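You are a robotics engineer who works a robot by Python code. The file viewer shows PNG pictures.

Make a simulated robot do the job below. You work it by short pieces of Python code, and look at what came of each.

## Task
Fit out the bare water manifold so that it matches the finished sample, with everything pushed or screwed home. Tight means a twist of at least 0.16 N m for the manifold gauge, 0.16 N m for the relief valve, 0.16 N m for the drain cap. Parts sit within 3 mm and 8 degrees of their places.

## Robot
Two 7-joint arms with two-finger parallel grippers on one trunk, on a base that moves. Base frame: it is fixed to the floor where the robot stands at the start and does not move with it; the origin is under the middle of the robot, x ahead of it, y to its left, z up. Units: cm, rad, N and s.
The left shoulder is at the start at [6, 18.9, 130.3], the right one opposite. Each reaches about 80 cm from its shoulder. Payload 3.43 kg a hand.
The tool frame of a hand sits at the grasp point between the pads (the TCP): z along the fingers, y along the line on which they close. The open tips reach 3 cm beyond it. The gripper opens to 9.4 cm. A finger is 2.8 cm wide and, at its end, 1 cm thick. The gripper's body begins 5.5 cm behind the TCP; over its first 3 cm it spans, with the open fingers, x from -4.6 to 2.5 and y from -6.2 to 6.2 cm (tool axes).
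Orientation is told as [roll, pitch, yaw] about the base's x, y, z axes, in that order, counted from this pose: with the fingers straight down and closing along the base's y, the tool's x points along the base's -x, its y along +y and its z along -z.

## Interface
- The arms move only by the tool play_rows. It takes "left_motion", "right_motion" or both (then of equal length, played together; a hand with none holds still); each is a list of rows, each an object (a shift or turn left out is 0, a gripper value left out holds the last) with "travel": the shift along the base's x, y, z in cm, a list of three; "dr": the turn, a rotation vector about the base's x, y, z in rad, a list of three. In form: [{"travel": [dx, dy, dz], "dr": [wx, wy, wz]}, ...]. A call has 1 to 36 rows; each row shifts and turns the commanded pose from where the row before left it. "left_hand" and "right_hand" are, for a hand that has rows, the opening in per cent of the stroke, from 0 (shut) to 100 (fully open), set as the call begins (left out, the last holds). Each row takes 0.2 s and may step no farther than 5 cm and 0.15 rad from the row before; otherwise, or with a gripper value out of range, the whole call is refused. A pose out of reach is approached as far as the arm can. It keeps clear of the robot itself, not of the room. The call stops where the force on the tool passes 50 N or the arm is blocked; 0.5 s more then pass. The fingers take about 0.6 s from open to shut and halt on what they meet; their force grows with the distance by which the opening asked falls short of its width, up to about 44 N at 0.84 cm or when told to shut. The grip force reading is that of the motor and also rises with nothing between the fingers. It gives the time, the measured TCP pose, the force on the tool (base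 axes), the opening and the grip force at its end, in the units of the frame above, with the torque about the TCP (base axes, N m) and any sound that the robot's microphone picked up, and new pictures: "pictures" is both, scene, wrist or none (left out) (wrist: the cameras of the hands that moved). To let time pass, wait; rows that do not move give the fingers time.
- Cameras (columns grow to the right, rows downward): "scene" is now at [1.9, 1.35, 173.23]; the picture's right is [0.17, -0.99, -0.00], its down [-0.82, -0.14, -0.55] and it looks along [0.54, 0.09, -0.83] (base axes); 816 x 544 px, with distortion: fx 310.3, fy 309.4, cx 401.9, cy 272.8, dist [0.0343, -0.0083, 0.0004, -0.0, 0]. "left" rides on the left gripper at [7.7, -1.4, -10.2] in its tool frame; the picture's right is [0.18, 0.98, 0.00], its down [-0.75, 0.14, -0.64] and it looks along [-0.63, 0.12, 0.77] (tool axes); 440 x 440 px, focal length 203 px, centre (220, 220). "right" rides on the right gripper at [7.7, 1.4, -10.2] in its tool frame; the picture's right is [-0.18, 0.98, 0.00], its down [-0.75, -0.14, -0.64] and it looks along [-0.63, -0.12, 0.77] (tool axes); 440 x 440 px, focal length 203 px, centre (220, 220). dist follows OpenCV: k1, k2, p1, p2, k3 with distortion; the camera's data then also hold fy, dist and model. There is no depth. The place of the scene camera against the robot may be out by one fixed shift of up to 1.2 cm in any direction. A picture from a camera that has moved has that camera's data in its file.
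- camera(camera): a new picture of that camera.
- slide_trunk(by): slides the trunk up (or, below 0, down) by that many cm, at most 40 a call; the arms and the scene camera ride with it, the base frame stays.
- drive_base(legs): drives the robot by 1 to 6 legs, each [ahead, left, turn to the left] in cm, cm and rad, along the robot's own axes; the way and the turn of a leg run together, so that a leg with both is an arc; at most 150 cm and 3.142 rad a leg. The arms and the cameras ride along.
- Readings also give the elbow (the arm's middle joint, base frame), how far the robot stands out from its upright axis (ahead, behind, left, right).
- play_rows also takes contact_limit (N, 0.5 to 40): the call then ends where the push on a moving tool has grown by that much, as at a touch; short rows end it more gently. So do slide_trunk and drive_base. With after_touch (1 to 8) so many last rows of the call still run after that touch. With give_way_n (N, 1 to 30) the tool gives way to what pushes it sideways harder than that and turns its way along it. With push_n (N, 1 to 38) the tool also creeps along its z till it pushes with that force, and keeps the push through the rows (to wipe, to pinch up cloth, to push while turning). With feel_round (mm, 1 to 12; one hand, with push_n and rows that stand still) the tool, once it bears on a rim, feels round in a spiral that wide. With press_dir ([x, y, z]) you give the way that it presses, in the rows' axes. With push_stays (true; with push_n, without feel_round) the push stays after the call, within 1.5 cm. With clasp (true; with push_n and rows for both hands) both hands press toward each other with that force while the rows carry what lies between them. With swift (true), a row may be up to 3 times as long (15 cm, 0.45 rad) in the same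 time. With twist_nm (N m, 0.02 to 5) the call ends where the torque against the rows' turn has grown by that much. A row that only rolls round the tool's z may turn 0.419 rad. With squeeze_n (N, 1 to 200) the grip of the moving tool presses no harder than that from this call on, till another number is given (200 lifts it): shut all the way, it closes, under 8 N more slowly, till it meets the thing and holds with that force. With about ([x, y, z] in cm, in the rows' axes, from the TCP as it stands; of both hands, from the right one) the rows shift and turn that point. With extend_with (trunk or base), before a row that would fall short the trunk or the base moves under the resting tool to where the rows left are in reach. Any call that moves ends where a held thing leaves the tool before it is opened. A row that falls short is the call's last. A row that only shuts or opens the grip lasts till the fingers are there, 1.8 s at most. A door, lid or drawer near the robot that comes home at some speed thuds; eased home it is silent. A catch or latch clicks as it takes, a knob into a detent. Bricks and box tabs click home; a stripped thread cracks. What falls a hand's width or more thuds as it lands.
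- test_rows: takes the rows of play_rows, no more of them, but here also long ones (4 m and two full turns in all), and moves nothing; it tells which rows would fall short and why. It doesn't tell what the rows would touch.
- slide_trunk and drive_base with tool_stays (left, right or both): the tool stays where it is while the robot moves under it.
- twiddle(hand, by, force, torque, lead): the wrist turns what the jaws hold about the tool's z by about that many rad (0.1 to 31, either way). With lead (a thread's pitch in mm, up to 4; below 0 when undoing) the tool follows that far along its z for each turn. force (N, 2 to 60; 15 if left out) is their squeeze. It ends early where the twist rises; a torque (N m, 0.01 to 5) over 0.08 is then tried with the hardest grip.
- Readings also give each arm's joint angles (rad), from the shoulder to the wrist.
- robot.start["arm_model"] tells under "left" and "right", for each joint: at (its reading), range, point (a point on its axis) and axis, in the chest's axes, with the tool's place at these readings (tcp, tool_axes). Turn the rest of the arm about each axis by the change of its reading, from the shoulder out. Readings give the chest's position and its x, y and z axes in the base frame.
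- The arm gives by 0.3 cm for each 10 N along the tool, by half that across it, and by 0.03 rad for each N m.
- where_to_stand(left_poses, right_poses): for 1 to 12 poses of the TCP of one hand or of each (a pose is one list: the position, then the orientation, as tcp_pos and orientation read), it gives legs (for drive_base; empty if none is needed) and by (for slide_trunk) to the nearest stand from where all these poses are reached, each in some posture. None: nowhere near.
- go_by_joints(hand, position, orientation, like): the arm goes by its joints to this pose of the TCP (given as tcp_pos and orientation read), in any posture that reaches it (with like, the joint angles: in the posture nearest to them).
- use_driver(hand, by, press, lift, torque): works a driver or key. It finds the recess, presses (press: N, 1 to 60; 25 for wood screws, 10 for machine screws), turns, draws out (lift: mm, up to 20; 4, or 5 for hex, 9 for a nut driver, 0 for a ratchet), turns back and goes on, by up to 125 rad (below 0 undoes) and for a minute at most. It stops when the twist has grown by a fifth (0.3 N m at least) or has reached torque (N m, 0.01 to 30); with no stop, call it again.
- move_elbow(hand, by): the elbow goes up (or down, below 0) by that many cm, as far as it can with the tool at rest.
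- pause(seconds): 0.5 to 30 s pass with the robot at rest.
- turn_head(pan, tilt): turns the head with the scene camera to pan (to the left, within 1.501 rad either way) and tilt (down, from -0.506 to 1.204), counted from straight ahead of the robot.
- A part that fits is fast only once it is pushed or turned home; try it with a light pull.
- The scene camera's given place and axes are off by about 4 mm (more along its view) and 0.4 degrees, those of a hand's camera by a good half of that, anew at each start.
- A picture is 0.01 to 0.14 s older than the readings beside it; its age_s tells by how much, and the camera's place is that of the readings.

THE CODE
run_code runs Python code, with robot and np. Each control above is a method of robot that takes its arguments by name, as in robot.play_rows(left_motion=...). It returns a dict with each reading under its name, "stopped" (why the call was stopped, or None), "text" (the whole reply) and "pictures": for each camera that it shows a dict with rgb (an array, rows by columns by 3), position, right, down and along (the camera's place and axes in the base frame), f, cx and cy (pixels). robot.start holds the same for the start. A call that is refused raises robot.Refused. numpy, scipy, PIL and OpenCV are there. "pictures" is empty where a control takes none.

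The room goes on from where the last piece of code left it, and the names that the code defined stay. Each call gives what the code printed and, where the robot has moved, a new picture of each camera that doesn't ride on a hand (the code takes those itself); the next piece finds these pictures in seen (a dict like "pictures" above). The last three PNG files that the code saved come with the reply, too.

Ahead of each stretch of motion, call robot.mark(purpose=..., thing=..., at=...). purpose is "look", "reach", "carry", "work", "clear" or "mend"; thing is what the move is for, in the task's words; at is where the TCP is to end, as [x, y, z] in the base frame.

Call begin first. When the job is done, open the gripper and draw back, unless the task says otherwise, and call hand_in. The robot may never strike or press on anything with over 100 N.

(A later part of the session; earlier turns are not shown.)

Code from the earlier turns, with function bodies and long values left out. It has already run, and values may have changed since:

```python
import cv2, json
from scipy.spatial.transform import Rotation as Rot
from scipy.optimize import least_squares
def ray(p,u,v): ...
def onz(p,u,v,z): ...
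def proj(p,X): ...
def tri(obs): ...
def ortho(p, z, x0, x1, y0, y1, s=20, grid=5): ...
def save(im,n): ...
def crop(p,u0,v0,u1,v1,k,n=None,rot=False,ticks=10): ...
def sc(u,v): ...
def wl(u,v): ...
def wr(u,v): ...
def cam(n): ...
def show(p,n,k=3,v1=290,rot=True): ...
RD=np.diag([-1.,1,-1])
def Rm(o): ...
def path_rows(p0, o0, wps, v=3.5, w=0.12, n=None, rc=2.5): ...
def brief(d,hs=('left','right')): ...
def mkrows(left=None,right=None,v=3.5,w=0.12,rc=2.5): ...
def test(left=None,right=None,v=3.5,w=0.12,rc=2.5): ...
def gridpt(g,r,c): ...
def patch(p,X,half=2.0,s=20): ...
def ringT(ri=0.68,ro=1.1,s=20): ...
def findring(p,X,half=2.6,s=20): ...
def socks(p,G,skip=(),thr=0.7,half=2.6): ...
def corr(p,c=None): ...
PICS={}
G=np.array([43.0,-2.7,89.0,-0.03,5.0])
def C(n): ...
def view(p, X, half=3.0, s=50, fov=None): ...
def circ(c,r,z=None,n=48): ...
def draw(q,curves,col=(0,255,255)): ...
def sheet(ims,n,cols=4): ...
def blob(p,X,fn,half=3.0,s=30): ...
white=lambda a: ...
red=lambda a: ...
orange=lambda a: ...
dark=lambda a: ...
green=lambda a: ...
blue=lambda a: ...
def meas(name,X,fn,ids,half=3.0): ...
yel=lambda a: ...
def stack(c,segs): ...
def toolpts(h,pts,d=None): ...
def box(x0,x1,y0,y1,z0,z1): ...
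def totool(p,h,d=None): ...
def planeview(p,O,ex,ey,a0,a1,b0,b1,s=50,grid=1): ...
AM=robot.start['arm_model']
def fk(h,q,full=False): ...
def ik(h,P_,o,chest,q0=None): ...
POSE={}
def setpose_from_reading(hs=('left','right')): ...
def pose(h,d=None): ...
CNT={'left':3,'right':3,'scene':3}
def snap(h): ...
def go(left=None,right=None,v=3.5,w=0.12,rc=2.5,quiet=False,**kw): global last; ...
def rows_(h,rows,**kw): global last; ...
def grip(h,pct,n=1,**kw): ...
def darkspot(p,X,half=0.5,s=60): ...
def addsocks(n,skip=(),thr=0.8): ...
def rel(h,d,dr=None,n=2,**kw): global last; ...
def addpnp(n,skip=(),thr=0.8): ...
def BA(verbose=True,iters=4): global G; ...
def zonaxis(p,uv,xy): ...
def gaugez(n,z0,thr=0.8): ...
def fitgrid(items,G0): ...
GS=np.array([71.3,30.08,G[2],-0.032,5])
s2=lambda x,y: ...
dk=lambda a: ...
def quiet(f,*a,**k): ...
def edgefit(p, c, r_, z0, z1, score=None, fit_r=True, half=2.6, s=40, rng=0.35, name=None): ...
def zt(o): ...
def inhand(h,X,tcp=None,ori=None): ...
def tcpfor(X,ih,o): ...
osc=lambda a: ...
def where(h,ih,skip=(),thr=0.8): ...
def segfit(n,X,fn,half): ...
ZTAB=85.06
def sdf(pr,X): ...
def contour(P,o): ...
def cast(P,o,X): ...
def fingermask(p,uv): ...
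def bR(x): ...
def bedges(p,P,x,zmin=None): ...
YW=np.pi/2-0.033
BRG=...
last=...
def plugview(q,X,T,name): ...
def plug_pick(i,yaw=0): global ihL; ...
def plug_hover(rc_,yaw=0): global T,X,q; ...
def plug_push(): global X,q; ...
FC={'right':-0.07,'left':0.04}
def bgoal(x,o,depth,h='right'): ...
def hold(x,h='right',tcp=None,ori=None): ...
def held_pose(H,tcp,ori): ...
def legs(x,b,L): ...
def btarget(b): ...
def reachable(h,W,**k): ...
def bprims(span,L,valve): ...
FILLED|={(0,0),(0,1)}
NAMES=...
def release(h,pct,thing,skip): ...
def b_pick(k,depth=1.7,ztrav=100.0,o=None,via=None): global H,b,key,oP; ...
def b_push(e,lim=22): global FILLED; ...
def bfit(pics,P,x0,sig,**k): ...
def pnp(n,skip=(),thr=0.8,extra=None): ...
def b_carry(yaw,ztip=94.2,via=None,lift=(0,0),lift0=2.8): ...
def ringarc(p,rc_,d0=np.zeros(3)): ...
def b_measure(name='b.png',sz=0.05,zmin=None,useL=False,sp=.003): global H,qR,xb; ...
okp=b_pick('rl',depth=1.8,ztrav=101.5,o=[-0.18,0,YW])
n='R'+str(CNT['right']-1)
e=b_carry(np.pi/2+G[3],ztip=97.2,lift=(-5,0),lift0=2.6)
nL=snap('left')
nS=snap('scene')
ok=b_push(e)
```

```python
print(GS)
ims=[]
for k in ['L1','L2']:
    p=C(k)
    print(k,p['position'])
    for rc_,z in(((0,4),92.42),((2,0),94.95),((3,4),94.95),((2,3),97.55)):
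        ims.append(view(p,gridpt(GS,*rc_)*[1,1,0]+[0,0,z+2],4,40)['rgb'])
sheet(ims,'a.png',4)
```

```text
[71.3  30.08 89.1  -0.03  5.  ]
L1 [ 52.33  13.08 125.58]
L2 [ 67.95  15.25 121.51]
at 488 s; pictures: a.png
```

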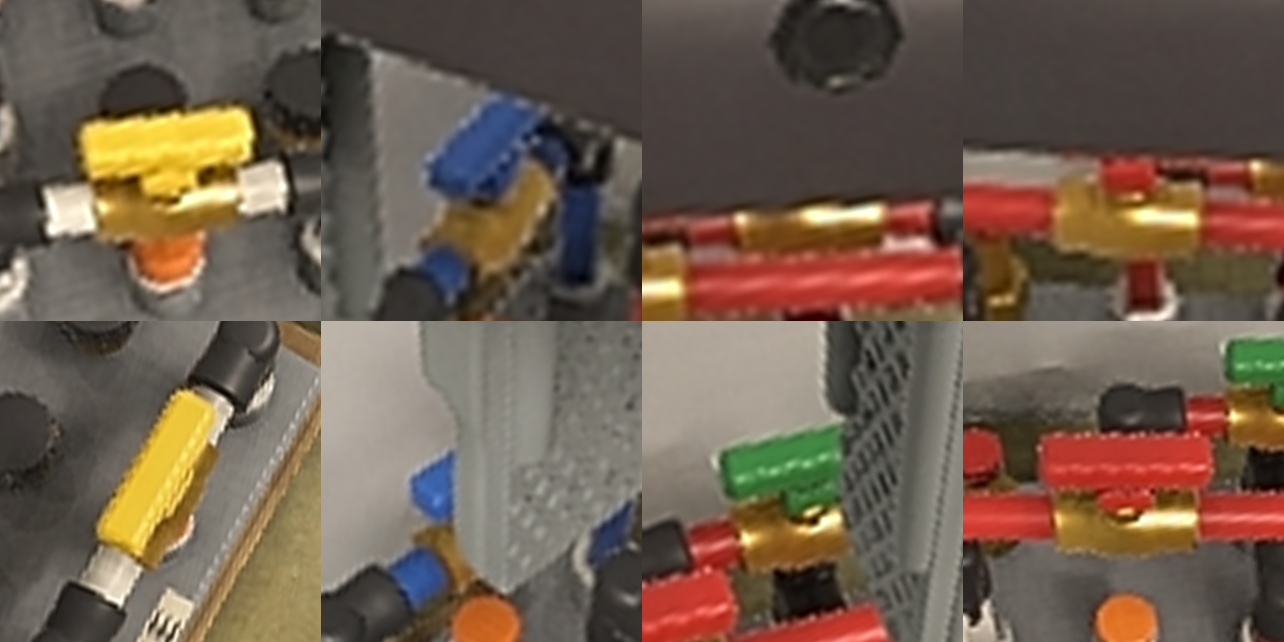

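```python
H0={'green':[42.2,10.8,86.3],'red':[47.9,26.2,86.3],'blue':[60.1,31.2,86.3],'yellow':[87.9,-6.7,86.3]}
print({k:v['stand'] for k,v in PICS.items() if k in('L0','L1','L2','L3','S2','S3','S4','R2','R3')})
for nm,X in H0.items():
    X=np.array(X);L_=[]
    for k in PICS:
        p=C(k);D=X-p['position']
        if D@p['along']<3: continue
        uv=proj(p,X);Hh,Ww=p['rgb'].shape[:2]
        if 10<uv[0]<Ww-10 and 10<uv[1]<(Hh-10 if k[0]=='S' else 300) and not (k[0]!='S' and fingermask(p,uv[None])[0]):
            L_.append((round(float(D@p['along']/p['f']*10),2),k))
    L_.sort();print(nm,L_[:30])
    sel=[];pos=[]
    for d_,k in L_:
        P_=C(k)['position']
        if all(np.linalg.norm(P_-a)>4 for a in pos): sel.append(k);pos.append(P_)
    ims=[]
    for k in sel[:6]:
        im=view(C(k),X,3.3,32)['rgb'].copy();cv2.putText(im,k,(3,14),0,0.5,(255,255,0),1);ims.append(im)
    globals()['ims_'+nm]=ims+[np.zeros_like(ims[0])]*(6-len(ims))
sheet(ims_green+ims_red+ims_blue+ims_yellow,'a.png',6)
```

```text
{'L0': 0, 'L1': 1, 'L2': 1, 'R2': 1, 'S2': 1, 'L3': 1, 'R3': 1, 'S3': 1, 'S4': 1}
green [(0.5, 'L26'), (0.55, 'L32'), (0.61, 'L25'), (0.65, 'L24'), (0.66, 'L23'), (0.96, 'L49'), (0.96, 'L50'), (0.96, 'L51'), (0.96, 'L52'), (0.96, 'L53'), (0.97, 'L48'), (1.18, 'L12'), (1.51, 'R46'), (1.51, 'R47'), (1.62, 'R45'), (1.63, 'L0'), (1.82, 'R0'), (1.92, 'R53'), (2.57, 'S6'), (2.58, 'S3'), (2.58, 'S4'), (2.59, 'S5'), (2.77, 'S1'), (2.79, 'S2'), (3.04, 'S0')]
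red [(0.52, 'L15'), (0.52, 'L16'), (0.68, 'L45'), (0.72, 'L39'), (0.74, 'L44'), (0.75, 'L33'), (0.77, 'L38'), (0.82, 'L32'), (0.84, 'L14'), (1.15, 'L49'), (1.15, 'L50'), (1.15, 'L51'), (1.15, 'L52'), (1.15, 'L53'), (1.16, 'L48'), (1.43, 'L1'), (1.83, 'R67'), (1.9, 'L0'), (2.71, 'S6'), (2.72, 'S3'), (2.72, 'S4'), (2.74, 'S5'), (2.91, 'S1'), (2.93, 'S2'), (3.19, 'S0')]
blue [(0.92, 'L14'), (1.17, 'L26'), (1.17, 'L3'), (1.29, 'L25'), (1.33, 'L23'), (1.33, 'L24'), (1.84, 'L1'), (2.31, 'L0'), (2.94, 'S6'), (2.95, 'S3'), (2.95, 'S4'), (2.97, 'S5'), (3.14, 'S1'), (3.16, 'S2'), (3.41, 'S0')]
yellow [(0.94, 'R4'), (0.96, 'R31'), (0.96, 'R32'), (1.08, 'R68'), (1.08, 'R69'), (1.1, 'R30'), (1.19, 'R67'), (1.37, 'R45'), (1.4, 'R12'), (1.54, 'R10'), (1.82, 'L2'), (1.84, 'R2'), (1.91, 'R80'), (1.97, 'R79'), (2.01, 'R78'), (2.47, 'L1'), (2.82, 'R1'), (2.95, 'L0'), (3.32, 'S6'), (3.33, 'S3'), (3.33, 'S4'), (3.35, 'R0'), (3.35, 'S5'), (3.52, 'S1'), (3.54, 'S2'), (3.79, 'S0')]
at 488 s; pictures: a.png
```

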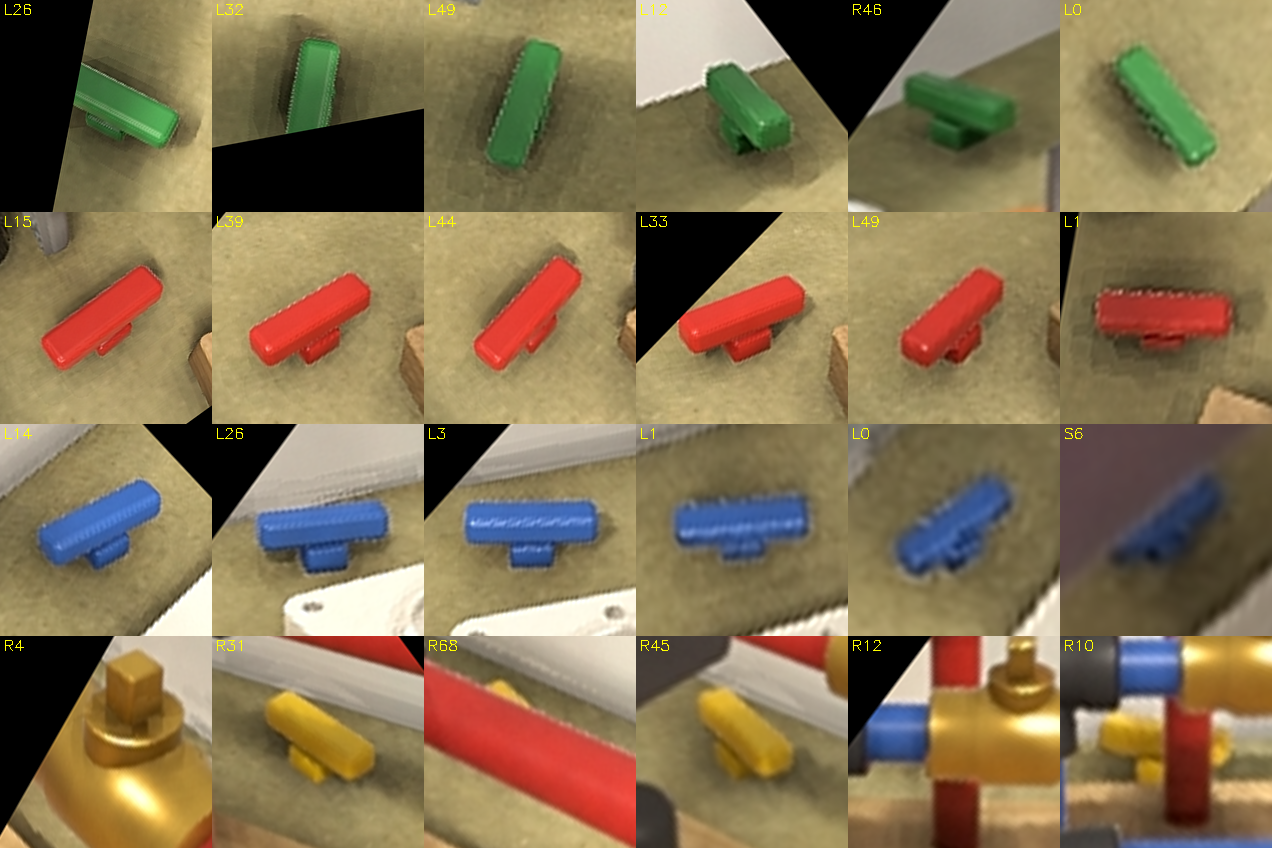

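```python
from scipy.spatial import ConvexHull
def cscore(rgb,col):
    a=rgb.astype(np.float32)+1;s=a.sum(2);r,g,b_=[a[...,i]/s for i in range(3)]
    if col=='red': v=(r-np.maximum(g,b_)-0.20)/0.10
    if col=='green': v=(g-r-0.085)/0.06
    if col=='blue': v=(b_-r-0.10)/0.10
    if col=='yellow': v=((r+g)/2-b_-0.25)/0.05
    return np.clip(0.5+0.5*v,0,1)
def cbox(l,w,z0,z1,c):
    P=[]
    for sx in(-1,1):
        for sy in(-1,1):
            for z,sz in((z0,1),(z1,-1)):
                P+=[[sx*l/2,sy*(w/2-c),z+sz*c],[sx*(l/2-c),sy*w/2,z+sz*c],[sx*(l/2-c),sy*(w/2-c),z]]
    return np.array(P)
SH=np.array([4.2,1.1,0.9,1.0,1.3,0.15])  # bar length,width,height, hub height, hub width, chamfer
def hparts(sh): return [cbox(sh[0],sh[1],sh[3],sh[3]+sh[2],sh[5]),cbox(sh[4],sh[4],0,sh[3]+0.05,0.08)]
def hsd(p,x,sh,U):
    R=bR(x);out=[]
    for P in hparts(sh):
        eq=ConvexHull(proj(p,x[:3]+P@R.T)).equations;out.append((U@eq[:,:2].T+eq[:,2]).max(1))
    return np.minimum(*out)
def hfit(pics,col,x0,sig,sh=None,ssig=None,name=None,soft=(2.5,1.0,0.6),shift=0.0,maskf=None,usefm=True):
    sh=SH.copy() if sh is None else np.array(sh,float);x0=np.array(x0,float);sig=np.array(sig,float);n=len(pics)
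    y=np.r_[x0,sh,np.zeros(3*n)];y0=y.copy();S=np.r_[sig,np.full(6,1e-4) if ssig is None else ssig,np.tile([max(shift,1e-4)]*2+[0.3],n)]
    for sf in soft:
        D=[]
        for p in pics:
            uv=proj(p,y[:3]+np.vstack(hparts(y[6:12]))@bR(y).T);Hh,Ww=p['rgb'].shape[:2]
            u0,v0=np.maximum(uv.min(0)-12,0).astype(int);u1,v1=np.minimum(uv.max(0)+12,[Ww,Hh]).astype(int)
            U=np.stack(np.meshgrid(np.arange(u0,u1),np.arange(v0,v1)),-1).reshape(-1,2).astype(float)
            k=np.abs(hsd(p,y[:6],y[6:12],U))<max(3,sf*4.5)
            if usefm and p.get('name')!='scene': k&=~fingermask(p,U)
            if maskf: k&=~maskf(p,U)
            U=U[k];sc=cscore(p['rgb'],col)[U[:,1].astype(int),U[:,0].astype(int)];D.append((p,U,sc,p['f']/((y[:3]-p['position'])@p['along'])))
        def res(z):
            r=[]
            for i,(p,U,sc,ppc) in enumerate(D):
                a=z[12+3*i:15+3*i];r.append((1/(1+np.exp(np.clip((hsd(p,z[:6],z[6:12],U-a[:2]*ppc)-a[2])/sf*1.7,-30,30)))-sc)/0.5)
            return np.r_[np.concatenate(r),(z-y0)/S]
        sol=least_squares(res,y,x_scale=S,loss='soft_l1',f_scale=1.0,max_nfev=25,diff_step=None);y=sol.x
    sd=np.sqrt(np.diag(np.linalg.inv(sol.jac.T@sol.jac)))
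    if name:
        ims=[]
        for i,(p,U,sc,ppc) in enumerate(D):
            q=view(p,y[:3]+bR(y)@[0,0,1.1],3.2,45);im=q['rgb'].copy();a=y[12+3*i:15+3*i]
            off=a[0]*np.array(p['right'])+a[1]*np.array(p['down'])
            for P in hparts(y[6:12]):
                uv=proj(q,y[:3]+off+P@bR(y).T);cv2.polylines(im,[np.round(uv[ConvexHull(uv).vertices]*8).astype(np.int32)],True,(0,255,255),1,cv2.LINE_AA,3)
            cv2.putText(im,p['id'],(3,14),0,0.5,(255,255,0),1);ims.append(im)
        sheet(ims,name,4)
    return y[:6],y[6:12],y[12:].reshape(-1,3),sd[:6]
HP={}
x,sh,a,sd=hfit([C(k) for k in ['L15','L39','L44','L33','L49','L14','L1','L45']],'red',[47.9,26.2,ZTAB,0.25,0,0],[.5,.5,.1,.3,1e-4,1e-4],ssig=[.3,.2,.2,.3,.2,.05],shift=0.1,name='a.png');print(np.round(x,3).tolist(),sh,a,sd);HP['red']=x
x,sh2,a,sd=hfit([C(k) for k in ['L14','L26','L3','L1']],'blue',[60.1,31.2,ZTAB,-0.3,0,0],[.5,.5,.1,.3,1e-4,1e-4],ssig=[.3,.2,.2,.3,.2,.05],shift=0.1,name='b.png');print(np.round(x,3).tolist(),sh2,a,sd);HP['blue']=x
x,sh3,a,sd=hfit([C(k) for k in ['L26','L49','L12','R46','L53','L24']],'green',[42.2,10.8,ZTAB,-0.15,0,0],[.5,.5,.1,.3,1e-4,1e-4],ssig=[.3,.2,.2,.3,.2,.05],shift=0.1,name='c.png');print(np.round(x,3).tolist(),sh3,a,sd);HP['green']=x
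```

```text
[47.913, 26.243, 85.157, 0.278, 0.0, 0.0] [4.08 1.13 1.   0.81 1.35 0.17] [[ 0.1  -0.03 -0.04]
 [ 0.06 -0.25  0.18]
 [ 0.06  0.04 -0.03]
 [-0.05  0.03  0.26]
 [-0.07 -0.07  0.06]
 [ 0.03  0.1   0.12]
 [ 0.03 -0.1   0.37]
 [ 0.02  0.01  0.  ]] [0.04 0.05 0.09 0.   0.   0.  ]
[60.248, 31.441, 85.061, -0.307, 0.0, -0.0] [4.05 1.12 1.   0.81 1.31 0.19] [[ 0.01  0.06  0.2 ]
 [-0.21  0.03 -0.09]
 [ 0.02 -0.01  0.18]
 [ 0.04 -0.06  0.06]] [0.07 0.09 0.08 0.01 0.   0.  ]
[42.251, 10.918, 85.075, -0.171, 0.0, -0.0] [4.08 1.13 0.94 0.82 1.33 0.2 ] [[-0.03  0.19  0.11]
 [ 0.06 -0.01  0.13]
 [-0.01 -0.07  0.23]
 [-0.03  0.03 -0.04]
 [-0.03  0.01  0.01]
 [-0.04 -0.05  0.16]] [0.04 0.04 0.06 0.   0.   0.  ]
at 488 s; pictures: a.png, b.png, c.png
```

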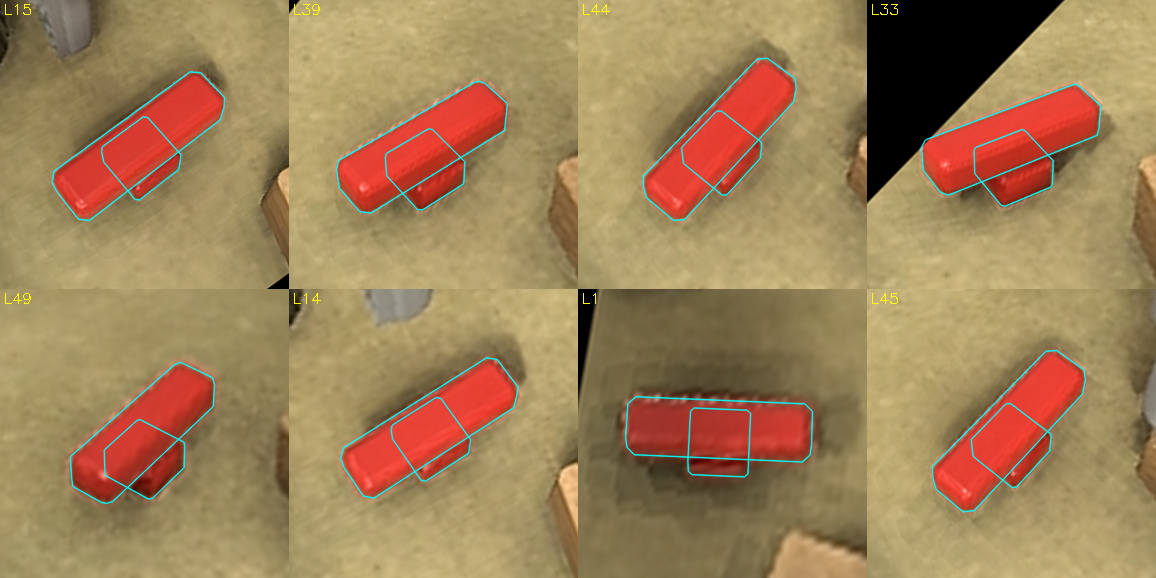

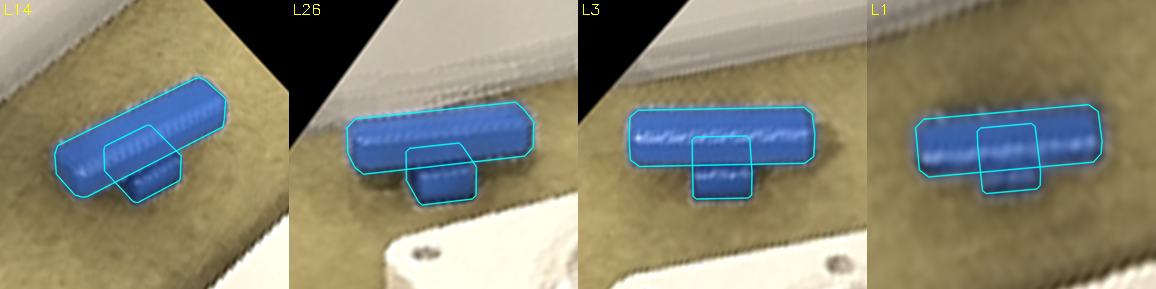

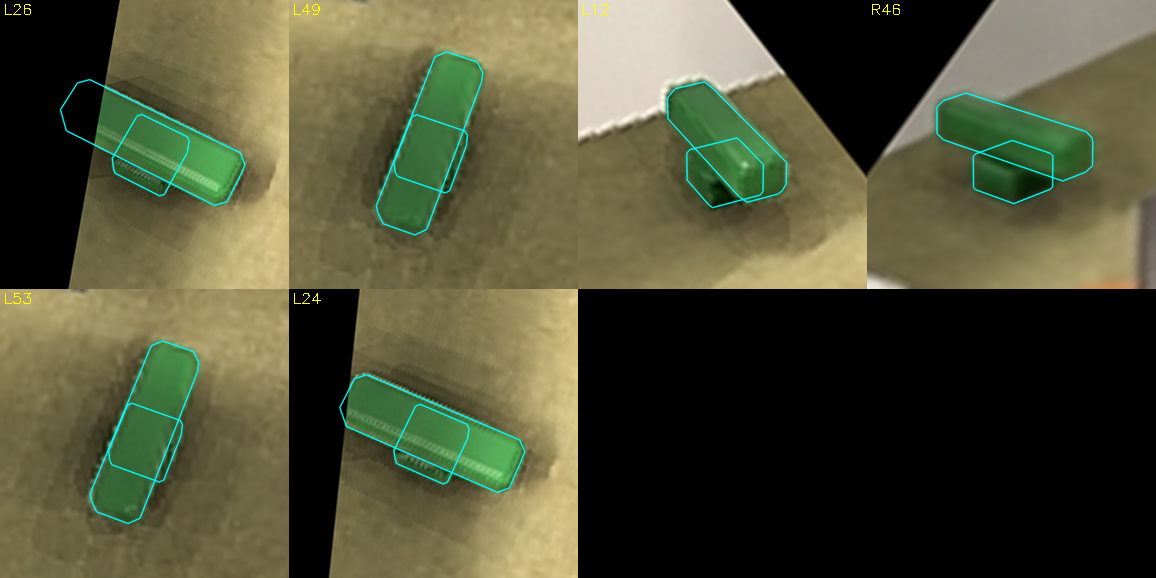

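```python
SH=np.array([4.06,1.12,1.0,0.82,1.32,0.18])
x,_,a,sd=hfit([C(k) for k in ['R31','R32','R45','R80','L2','R78']],'yellow',[87.9,-6.7,ZTAB,1.1,0,0],[.5,.5,.03,.3,1e-4,1e-4],shift=0.15,name='a.png');print(np.round(x,3).tolist(),a,sd);HP['yellow']=x
# sample
def sample_pics(): return [C('L1'),C('L2')]
g=gridpt(GS,0,4);x,_,a,sd=hfit([C('L1'),C('L2')],'yellow',[g[0],g[1],94.0,1.54,0,0],[.2,.2,.5,.1,1e-4,1e-4],shift=0.05,name='b.png');print('sample yellow',np.round(x,3).tolist(),g,a,sd)
print(BRG['rv']['P'] if not hasattr(BRG['rv']['P'],'shape') else BRG['rv']['P'].shape)
```

```text
[88.153, -6.529, 85.034, 1.181, -0.0, 0.0] [[-0.04 -0.05  0.26]
 [-0.03 -0.06  0.27]
 [-0.09  0.04  0.05]
 [ 0.19 -0.23 -0.28]
 [ 0.11  0.08  0.25]
 [ 0.   -0.15 -0.23]] [0.09 0.07 0.04 0.01 0.   0.  ]
sample yellow [70.775, 10.051, 93.077, 1.582, 0.0, -0.0] [70.66 10.09 89.1 ] [[ 0.03  0.02  0.83]
 [-0.04 -0.03  0.8 ]] [0.05 0.05 0.15 0.01 0.   0.  ]
[('s', array([-5.  ,  0.  ,  0.15]), None, 0.87, 0), ('c', array([-5.,  0.,  0.]), array([-3.15,  0.  ,  0.  ]), 0.87, 0), ('c', array([-5. ,  0. ,  0.4]), array([-5.  ,  0.  , -2.03]), 0.87, 0), ('c', array([-5.  ,  0.  , -2.03]), array([-5.  ,  0.  , -7.51]), 0.6, 1), ('s', array([5.  , 0.  , 0.15]), None, 0.87, 0), ('c', array([5., 0., 0.]), array([3.15, 0.  , 0.  ]), 0.87, 0), ('c', array([5. , 0. , 0.4]), array([ 5.  ,  0.  , -2.03]), 0.87, 0), ('c', array([ 5.  ,  0.  , -2.03]), array([ 5.  ,  0.  , -7.51]), 0.6, 1), ('c', array([-3.15,  0.  ,  0.  ]), array([3.15, 0.  , 0.  ]), 0.6, 1), ('c', array([-1.8,  0. ,  0. ]), array([1.8, 0. , 0. ]), 0.9, 2), ('c', array([-0.8,  0. ,  0. ]), array([0.8, 0. , 0. ]), 0.97, 2), ('c', array([0., 0., 0.]), array([0. , 0. , 1.3]), 0.68, 2)]
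at 488 s; pictures: a.png, b.png
```

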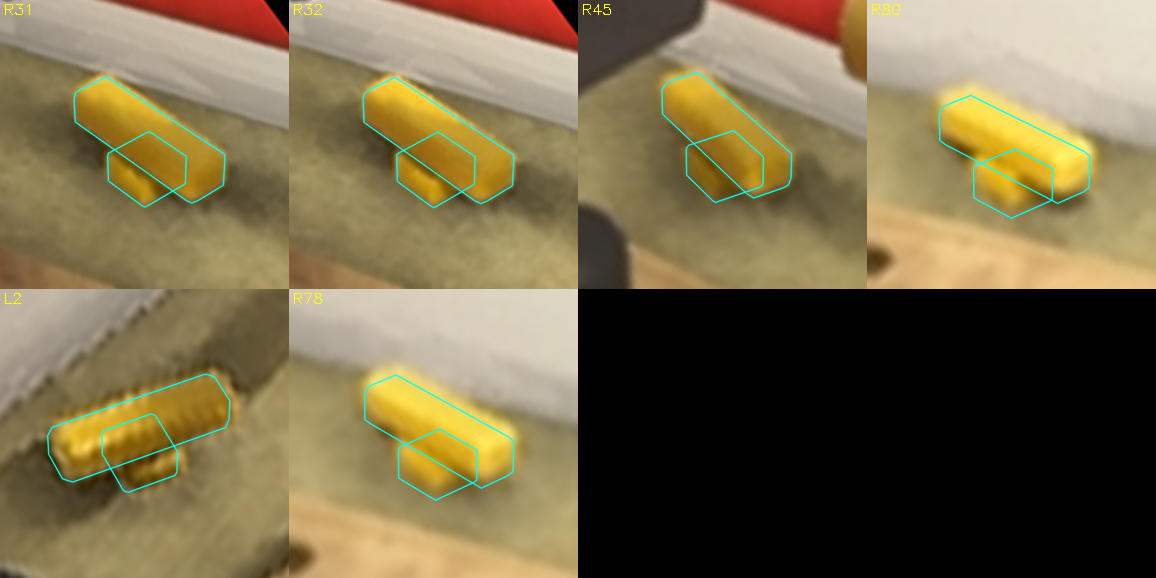

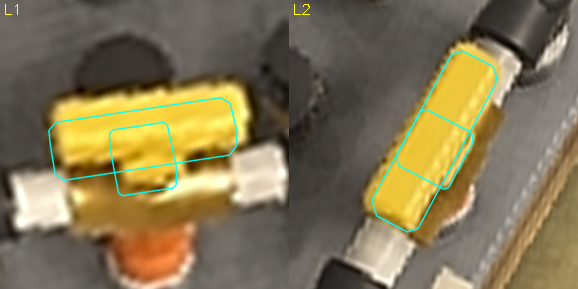

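```python
def hdraw(q,x,col=(0,255,255),im=None):
    im=q['rgb'].copy() if im is None else im
    for P in hparts(SH):
        uv=proj(q,np.array(x[:3])+P@bR(x).T);cv2.polylines(im,[np.round(uv[ConvexHull(uv).vertices]*8).astype(np.int32)],True,col,1,cv2.LINE_AA,3)
    return im
ims=[]
for k,rc_,z,yw in(('L1',(0,4),92.42,1.54),('L2',(0,4),92.42,1.54),('L2',(2,3),97.55,1.54),('L2',(3,4),94.95,1.54),('L1',(2,0),94.95,-0.03),('L1',(2,3),97.55,1.54)):
    g=gridpt(GS,*rc_);q=view(C(k),[g[0],g[1],z+2],3.2,50);im=hdraw(q,[g[0],g[1],z+1.4,yw,0,0])
    d=np.array([np.cos(yw),np.sin(yw),0]);n_=np.array([-d[1],d[0],0]);t=np.linspace(0,2*np.pi,30)[:,None]
    q['rgb']=im;im=draw(q,[np.array([g[0],g[1],z])+s*1.8*d+0.9*(np.cos(t)*n_+np.sin(t)*[0,0,1]) for s in(-1,1)],(255,0,255));ims.append(im)
sheet(ims,'a.png',3)
def stemlines(c,yaw,z0=1.3,z1=2.2,w=0.6):
    R=Rm([0,0,yaw]);return [np.array(c)+l@R.T for l in box(-w/2,w/2,-w/2,w/2,z0,z1)]+[circ([c[0],c[1],c[2]+z0],0.68)]
ims=[]
for k,bk in(('R4','wv'),('R12','bv'),('R12','wv'),('R10','bv')):
    c=BRG[bk]['pose'][:3];q=view(C(k),c+[0,0,1.2],2.0,80);ims.append(draw(q,stemlines(c,1.54)))
for k in('R79','R80'):
    c=gridpt(G,3,4);c[2]=94.95;q=view(quiet(pnp,k,FILLED)[0],c+[0,0,1.2],2.0,80);ims.append(draw(q,stemlines(c,1.54)))
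sheet(ims,'b.png',3)
```

```text
at 488 s; pictures: a.png, b.png
```

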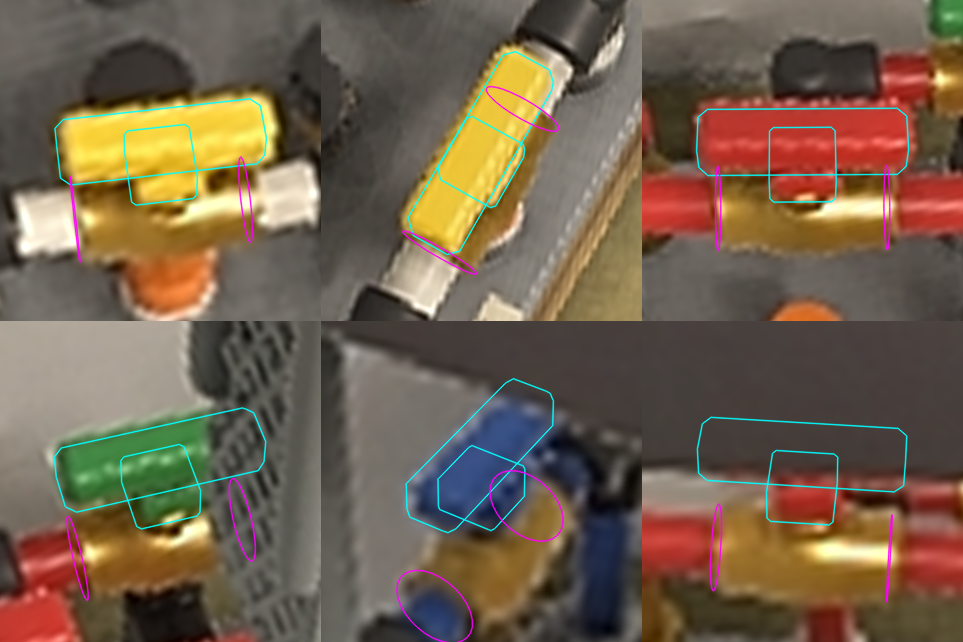

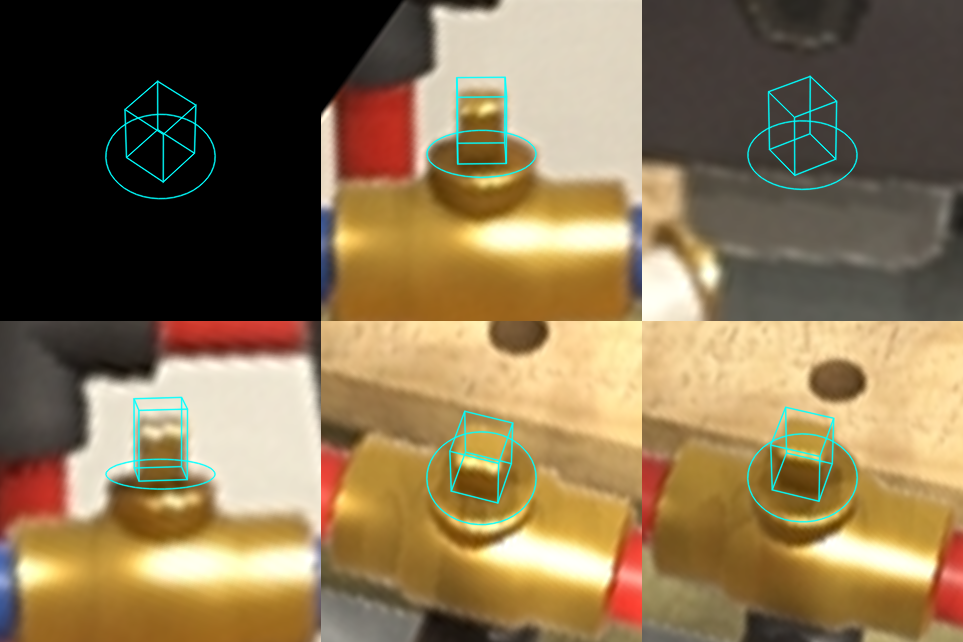

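```python
ims=[ortho(C(k),ZTAB,82,97,-16,2,30,grid=2) for k in ('R80','R45','L2','R31')]
sheet(ims,'a.png',2)
print(last['text'])
print(AM['right']['range'])
chest=np.array(last['chest_position']) if 'chest_position' in last else None
print([k for k in last.keys()])
```

```text
time_s: 488.3
left_tcp_pos: [42.88, 9.84, 95.89]
left_orientation: [-0.004, -0.003, -0.157]
left_force: [-0.1, 0.0, -0.4]
left_moment: [0.01, -0.05, -0.02]
left_width: 3.47
left_finger_force: 0.2
left_joint angles: [-0.23, 0.066, 0.993, 2.042, 0.103, 0.038, -0.028]
left_elbow: [38.19, 11.03, 143.48]
right_tcp_pos: [52.48, -17.92, 99.2]
right_orientation: [-0.196, -0.006, 1.539]
right_force: [-3.5, 0.1, -1.2]
right_moment: [0.01, -0.33, 0.0]
right_width: 1.93
right_finger_force: 43.8
right_joint angles: [-0.188, 0.052, 0.942, 1.868, -0.386, 0.096, -0.972]
right_elbow: [37.86, -20.1, 144.26]
right joints allow a turn about the tool's z of: [4.189, -4.363]
trunk travel left (down, up): [-80.1, 18.9]
robot x, y, heading: [16.15, -4.04, -0.001]
stands out: [40.0, 26.1, 26.8, 26.5]
chest position: [16.12, -4.06, 122.69]
chest axes: [[1.0, -0.0017, 0.0001], [0.0017, 1.0, 0.0], [-0.0001, 0.0, 1.0]]
head pan, tilt: [0.171, 0.983]
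heard: snap
stopped in row 13 (right hand): the force on the tool changed by as much as was asked; the commanded pose now lies on the row's line, as far along as the tool got
[[-2.25147, 2.25147], [-0.31416, 2.70526], [-0.45379, 1.65806], [0.03491, 2.56563], [-2.86234, 2.86234], [-2.00713, 0.95993], [-3.00197, 3.00197]]
['stopped', 'text', 'time_s', 'left_tcp_pos', 'left_orientation', 'left_force', 'left_moment', 'left_width', 'left_finger_force', 'left_joint angles', 'left_elbow', 'right_tcp_pos', 'right_orientation', 'right_force', 'right_moment', 'right_width', 'right_finger_force', 'right_joint angles', 'right_elbow', "right joints allow a turn about the tool's z of", 'trunk travel left (down, up)', 'robot x, y, heading', 'stands out', 'chest position', 'chest axes', 'head pan, tilt', 'heard', 'stopped in row 13 (right hand)', 'pictures']
at 488 s; pictures: a.png
```

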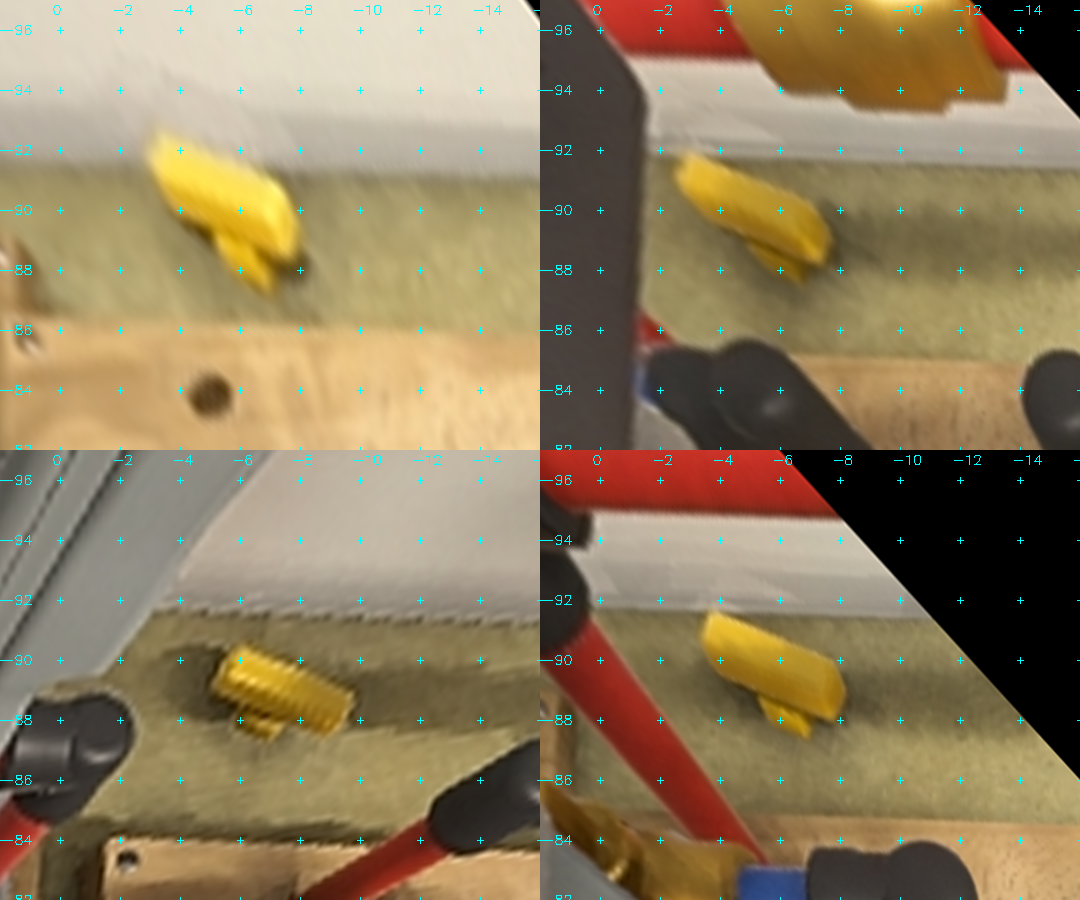

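```python
ims=[]
for k in ('R31','R45','R67','L26','L49','L14'):
    p=C(k);R=Rm(p['ori'])@RD;h='right' if k[0]=='R' else 'left';s_=-1 if h=='right' else 1
    print(k,p['w'])
    ims.append(planeview(p,p['tcp']+R[:,1]*(FC[h]+s_*p['w']/2),R[:,0],R[:,2],-3,3,-2,4.5,60))
sheet(ims,'a.png',3)
def longrows(h,W):
    P_,o=POSE[h];out=[]
    for p_,o_ in W:
        o_=o if o_ is None else o_
        out.append({'travel':(np.array(p_)-P_).tolist(),'dr':Rot.from_matrix(Rm(o_)@Rm(o).T).as_rotvec().tolist()});P_,o=np.array(p_,float),o_
    return out
def ltest(h,W): print(robot.test_rows(**{h+'_motion':longrows(h,W)})['text'])
LEAN=-0.48
xy=HP['yellow'];oY=[0,LEAN,xy[3]-np.pi/2]
ihY=np.array([0.15,FC['right'],2.45])
tgY=tcpfor(xy[:3]+[0,0,1.32],ihY,oY);print(tgY)
T=gridpt(G,0,4);T[2]=92.42+1.35+1.32
Rp=POSE['right'][0]
W0=[(Rp+[0,0,6],None),([70,-10,103],[0,-0.25,0.55]),(tgY-zt(oY)*6,oY),(tgY,None),(tgY-zt(oY)*6,None)]
ltest('right',W0)
for yaws in ([-0.2,-0.034],[1.3,np.pi-0.034],[-1.8,-np.pi-0.034]):
    o1=[0,LEAN,yaws[0]];o2=[0,LEAN,yaws[1]];t2=tcpfor(T,ihY,o2)
    print(yaws,t2);ltest('right',W0+[([62,-18,108],o1),(t2+[0,0,8],o2),(t2,None)])
```

```text
R31 3.37
R45 3.07
R67 2.89
L26 3.62
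L49 3.47
L14 4.87
[87.26 -6.08 88.6 ]
right hand would fall short: row 4, 5 (row 4: joint 6 at its end (1 is at the shoulder); short by 4.6 cm and 0.0 rad; another posture of the arm reaches the last pose; with extend_with the robot looks for a place from which the rows are in reach)
[-0.2, -0.034] [ 41.71 -22.49  97.33]
right hand would fall short: row 4, 5, 7, 8 (row 4: joint 6 at its end (1 is at the shoulder); short by 4.6 cm and 0.0 rad; no clear posture reaches the last pose from here; it does with the base 0.0 cm ahead and 10.0 to the left; with extend_with the robot looks for a place from which the rows are in reach)
[1.3, 3.1075926535897933] [ 43.7  -22.69  97.33]
right hand would fall short: row 4, 5, 7, 8 (row 4: joint 6 at its end (1 is at the shoulder); short by 4.6 cm and 0.0 rad; no clear posture reaches the last pose from here; it does with the base 7.1 cm ahead and 7.1 to the left; it does with the tool turned by [0.227, 0.0, -0.122] rad about the base axes; with extend_with the robot looks for a place from which the rows are in reach)
[-1.8, -3.175592653589793] [ 43.7  -22.69  97.33]
right hand would fall short: row 4, 5, 6, 7, 8 (row 4: joint 6 at its end (1 is at the shoulder); short by 4.6 cm and 0.0 rad; no clear posture reaches the last pose from here; it does with the base 7.1 cm ahead and 7.1 to the left; it does with the tool turned by [0.227, 0.0, -0.122] rad about the base axes; with extend_with the robot looks for a place from which the rows are in reach)
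at 488 s; pictures: scene, a.png
```

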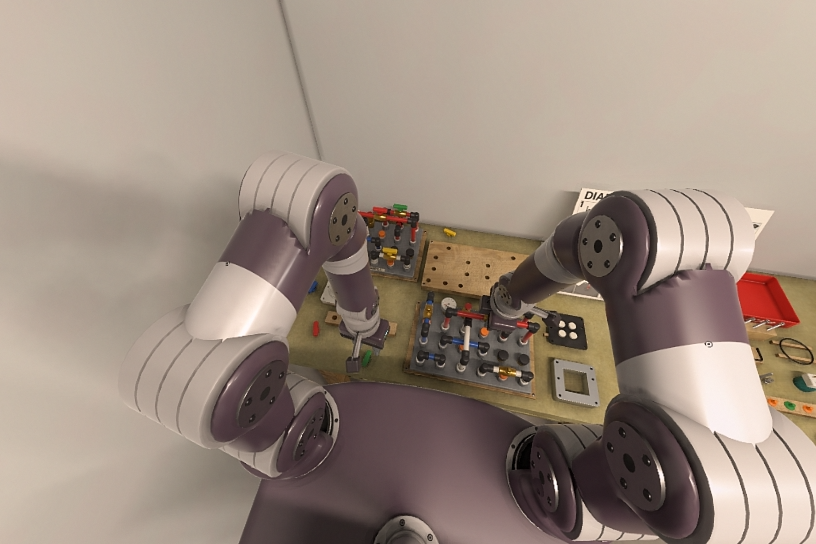

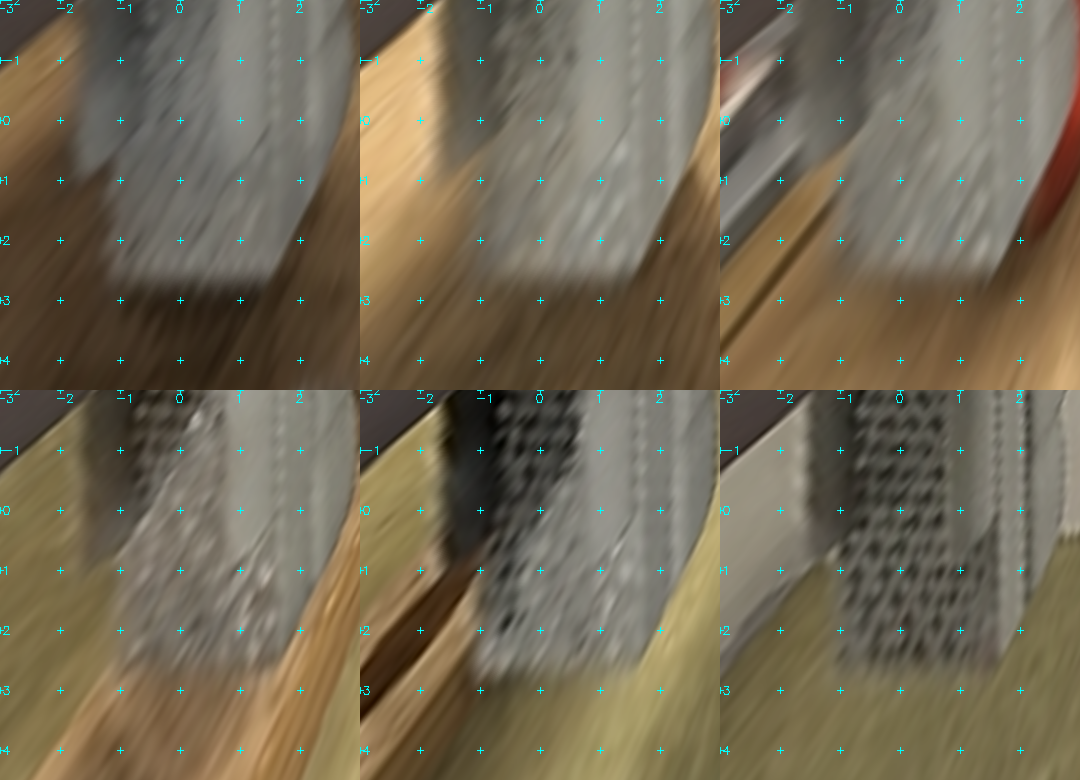

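```python
def ltest2(WL,WR):
    a=longrows('left',WL);b_=longrows('right',WR);n=max(len(a),len(b_));Z={'travel':[0,0,0]}
    print(robot.test_rows(left_motion=a+[Z]*(n-len(a)),right_motion=b_+[Z]*(n-len(b_)))['text'])
Lp=POSE['left'][0]
WR=[(Rp+[0,0,6],None),([50,-46,105],[0,0,0.8])]
for LEAN in(-0.42,-0.48,-0.55):
    oY=[0,LEAN,xy[3]-np.pi/2];ihY=np.array([0.15,FC['left'],2.45]);tgY=tcpfor(xy[:3]+[0,0,1.32],ihY,oY)
    W0=[(Lp+[5,0,5],None),([65,3,101],[0,-0.25,-0.3]),(tgY-zt(oY)*6,oY),(tgY,None),(tgY-zt(oY)*6,None)]
    print('LEAN',LEAN);ltest2(W0,WR)
    for yaws in ([-0.2,-0.034],[1.3,np.pi-0.034],[-1.8,-np.pi-0.034]):
        o1=[0,LEAN,yaws[0]];o2=[0,LEAN,yaws[1]];t2=tcpfor(T,ihY,o2)
        print('  ',yaws,t2,end=' ');ltest2(W0+[([60,-12,108],o1),(t2+[0,0,8],o2),(t2,None)],WR)
```

```text
LEAN -0.42
left hand would fall short: row 4, 5 (row 4: the arm is stretched; short by 3.8 cm and 0.0 rad; another posture of the arm reaches the last pose; with extend_with the robot looks for a place from which the rows are in reach)
   [-0.2, -0.034] [ 41.85 -22.6   97.39] left hand would fall short: row 4, 5, 7, 8 (row 4: the arm is stretched; short by 3.8 cm and 0.0 rad; no clear posture reaches the last pose from here; it does with the base -7.1 cm ahead and 7.1 to the left; with extend_with the robot looks for a place from which the rows are in reach)
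   [1.3, 3.1075926535897933] [ 43.57 -22.58  97.39] left hand would fall short: row 4, 5, 6, 7, 8 (row 4: the arm is stretched; short by 3.8 cm and 0.0 rad; no clear posture reaches the last pose from here; it does with the base 7.1 cm ahead and 7.1 to the left; it does with the tool turned by [-0.017, -0.524, 0.0] rad about the base axes; with extend_with the robot looks for a place from which the rows are in reach)
   [-1.8, -3.175592653589793] [ 43.57 -22.58  97.39] left hand would fall short: row 4, 5, 7, 8 (row 4: the arm is stretched; short by 3.8 cm and 0.0 rad; no clear posture reaches the last pose from here; it does with the base 7.1 cm ahead and 7.1 to the left; it does with the tool turned by [-0.017, -0.524, 0.0] rad about the base axes; with extend_with the robot looks for a place from which the rows are in reach)
LEAN -0.48
left hand would fall short: row 4 (row 4: the arm is stretched; short by 1.8 cm and 0.0 rad; another posture of the arm reaches the last pose; with extend_with the robot looks for a place from which the rows are in reach)
   [-0.2, -0.034] [ 41.71 -22.6   97.33] left hand would fall short: row 4, 7, 8 (row 4: the arm is stretched; short by 1.8 cm and 0.0 rad; no clear posture reaches the last pose from here; it does with the base -7.1 cm ahead and 7.1 to the left; it does with the tool turned by [0.349, 0.367, 0.175] rad about the base axes; with extend_with the robot looks for a place from which the rows are in reach)
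   [1.3, 3.1075926535897933] [ 43.71 -22.58  97.33] left hand would fall short: row 4, 6, 7, 8 (row 4: the arm is stretched; short by 1.8 cm and 0.0 rad; no clear posture reaches the last pose from here; it does with the base 10.0 cm ahead and 0.0 to the left and the trunk moved by 15.0; with extend_with the robot looks for a place from which the rows are in reach)
   [-1.8, -3.175592653589793] [ 43.71 -22.58  97.33] left hand would fall short: row 4, 7, 8 (row 4: the arm is stretched; short by 1.8 cm and 0.0 rad; no clear posture reaches the last pose from here; it does with the base 10.0 cm ahead and 0.0 to the left and the trunk moved by 15.0; with extend_with the robot looks for a place from which the rows are in reach)
LEAN -0.55
every row is in reach
   [-0.2, -0.034] [ 41.56 -22.59  97.26] left hand would fall short: row 7, 8 (row 7: the arm would meet the robot's body; short by 6.9 cm and 0.052 rad; no clear posture reaches the last pose from here; it does with the base -7.1 cm ahead and 7.1 to the left; it does with the tool turned by [0.332, 0.367, 0.192] rad about the base axes; with extend_with the robot looks for a place from which the rows are in reach)
   [1.3, 3.1075926535897933] [ 43.86 -22.59  97.26] left hand would fall short: row 6, 7, 8 (row 6: joint 6 at its end (1 is at the shoulder); short by 7.0 cm and 0.401 rad; no clear posture reaches the last pose from here; it does with the base 10.0 cm ahead and 0.0 to the left and the trunk moved by 15.0; with extend_with the robot looks for a place from which the rows are in reach)
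   [-1.8, -3.175592653589793] [ 43.86 -22.59  97.26] left hand would fall short: row 7, 8 (row 7: joint 6 at its end (1 is at the shoulder); short by 11.3 cm and 0.785 rad; no clear posture reaches the last pose from here; it does with the base 10.0 cm ahead and 0.0 to the left and the trunk moved by 15.0; with extend_with the robot looks for a place from which the rows are in reach)
at 488 s; pictures: scene
```

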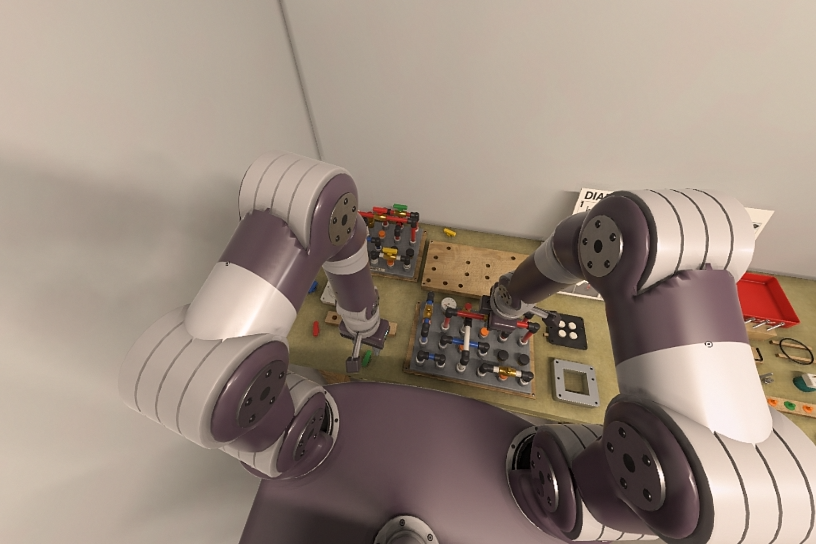

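```python
for LEAN in(-0.54,-0.58,-0.62):
    oY=[0,LEAN,xy[3]-np.pi/2];ihY=np.array([0.15,FC['right'],2.45]);tgY=tcpfor(xy[:3]+[0,0,1.32],ihY,oY)
    W0=[(Rp+[0,0,6],None),([70,-10,103],[0,-0.3,0.55]),(tgY-zt(oY)*6,oY),(tgY,None),(tgY+zt(oY)*0.7,None),(tgY-zt(oY)*6,None)]
    print('LEAN',LEAN,end=' ');ltest('right',W0)
    print('   ik',ik('right',tgY,oY,np.array(last['chest position']),last['right_joint angles']))
    for db in ([10,0],[13,0],[16,0],[10,-6]):
        o2=[0,LEAN,-0.034];t2=tcpfor(T,ihY,o2)+[db[0],db[1],0]
        print('  ',db,end=' ');ltest('right',W0[:3]+[(t2+[0,0,10],o2),(t2-[0,0,0.5],None)])
```

```text
LEAN -0.54 right hand would fall short: row 4, 5, 6 (row 4: the arm is stretched; short by 3.0 cm and 0.0 rad; another posture of the arm reaches the last pose; with extend_with the robot looks for a place from which the rows are in reach)
   ik (array([-0.36,  1.85, -0.22,  0.34,  2.64, -0.79, -2.11]), np.float64(1.8758512916796999))
   [10, 0] right hand would fall short: row 4, 5 (row 4: joint 2, 5 at its end (1 is at the shoulder); short by 0.9 cm and 0.017 rad; another posture of the arm reaches the last pose; with extend_with the robot looks for a place from which the rows are in reach)
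   [13, 0] right hand would fall short: row 5 (row 5: joint 2, 5 at its end (1 is at the shoulder); short by 9.3 cm and 0.017 rad; another posture of the arm reaches the last pose; with extend_with the robot looks for a place from which the rows are in reach)
   [16, 0] every row is in reach
   [10, -6] right hand would fall short: row 4, 5 (row 4: joint 2, 5 at its end (1 is at the shoulder); short by 6.7 cm and 0.052 rad; another posture of the arm reaches the last pose; with extend_with the robot looks for a place from which the rows are in reach)
LEAN -0.58 right hand would fall short: row 4, 5 (row 4: the arm is stretched; short by 2.2 cm and 0.0 rad; another posture of the arm reaches the last pose; with extend_with the robot looks for a place from which the rows are in reach)
   ik (array([-0.37,  1.86, -0.22,  0.34,  2.58, -0.77, -2.06]), np.float64(1.5184898598835517))
   [10, 0] right hand would fall short: row 4, 5 (row 4: joint 2, 5, 7 at its end (1 is at the shoulder); short by 1.8 cm and 0.017 rad; another posture of the arm reaches the last pose; with extend_with the robot looks for a place from which the rows are in reach)
   [13, 0] right hand would fall short: row 4, 5 (row 4: joint 2, 5 at its end (1 is at the shoulder); short by 0.7 cm and 0.017 rad; another posture of the arm reaches the last pose; with extend_with the robot looks for a place from which the rows are in reach)
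   [16, 0] right hand would fall short: row 5 (row 5: joint 2, 5 at its end (1 is at the shoulder); short by 6.9 cm and 0.017 rad; another posture of the arm reaches the last pose; with extend_with the robot looks for a place from which the rows are in reach)
   [10, -6] right hand would fall short: row 4, 5 (row 4: joint 2, 5 at its end (1 is at the shoulder); short by 7.3 cm and 0.07 rad; another posture of the arm reaches the last pose; with extend_with the robot looks for a place from which the rows are in reach)
LEAN -0.62 right hand would fall short: row 4, 5 (row 4: the arm is stretched; short by 1.5 cm and 0.0 rad; another posture of the arm reaches the last pose; with extend_with the robot looks for a place from which the rows are in reach)
   ik (array([-0.38,  1.87, -0.22,  0.34,  2.52, -0.75, -2.  ]), np.float64(1.1877820515371544))
   [10, 0] right hand would fall short: row 4, 5 (row 4: joint 2, 5, 7 at its end (1 is at the shoulder); short by 2.3 cm and 0.017 rad; another posture of the arm reaches the last pose; with extend_with the robot looks for a place from which the rows are in reach)
   [13, 0] right hand would fall short: row 4, 5 (row 4: joint 2, 5 at its end (1 is at the shoulder); short by 1.4 cm and 0.017 rad; another posture of the arm reaches the last pose; with extend_with the robot looks for a place from which the rows are in reach)
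   [16, 0] right hand would fall short: row 5 (row 5: joint 2, 5 at its end (1 is at the shoulder); short by 10.5 cm and 0.017 rad; another posture of the arm reaches the last pose; with extend_with the robot looks for a place from which the rows are in reach)
   [10, -6] right hand would fall short: row 4, 5 (row 4: joint 2, 5 at its end (1 is at the shoulder); short by 8.0 cm and 0.07 rad; another posture of the arm reaches the last pose; with extend_with the robot looks for a place from which the rows are in reach)
at 488 s; pictures: scene
```

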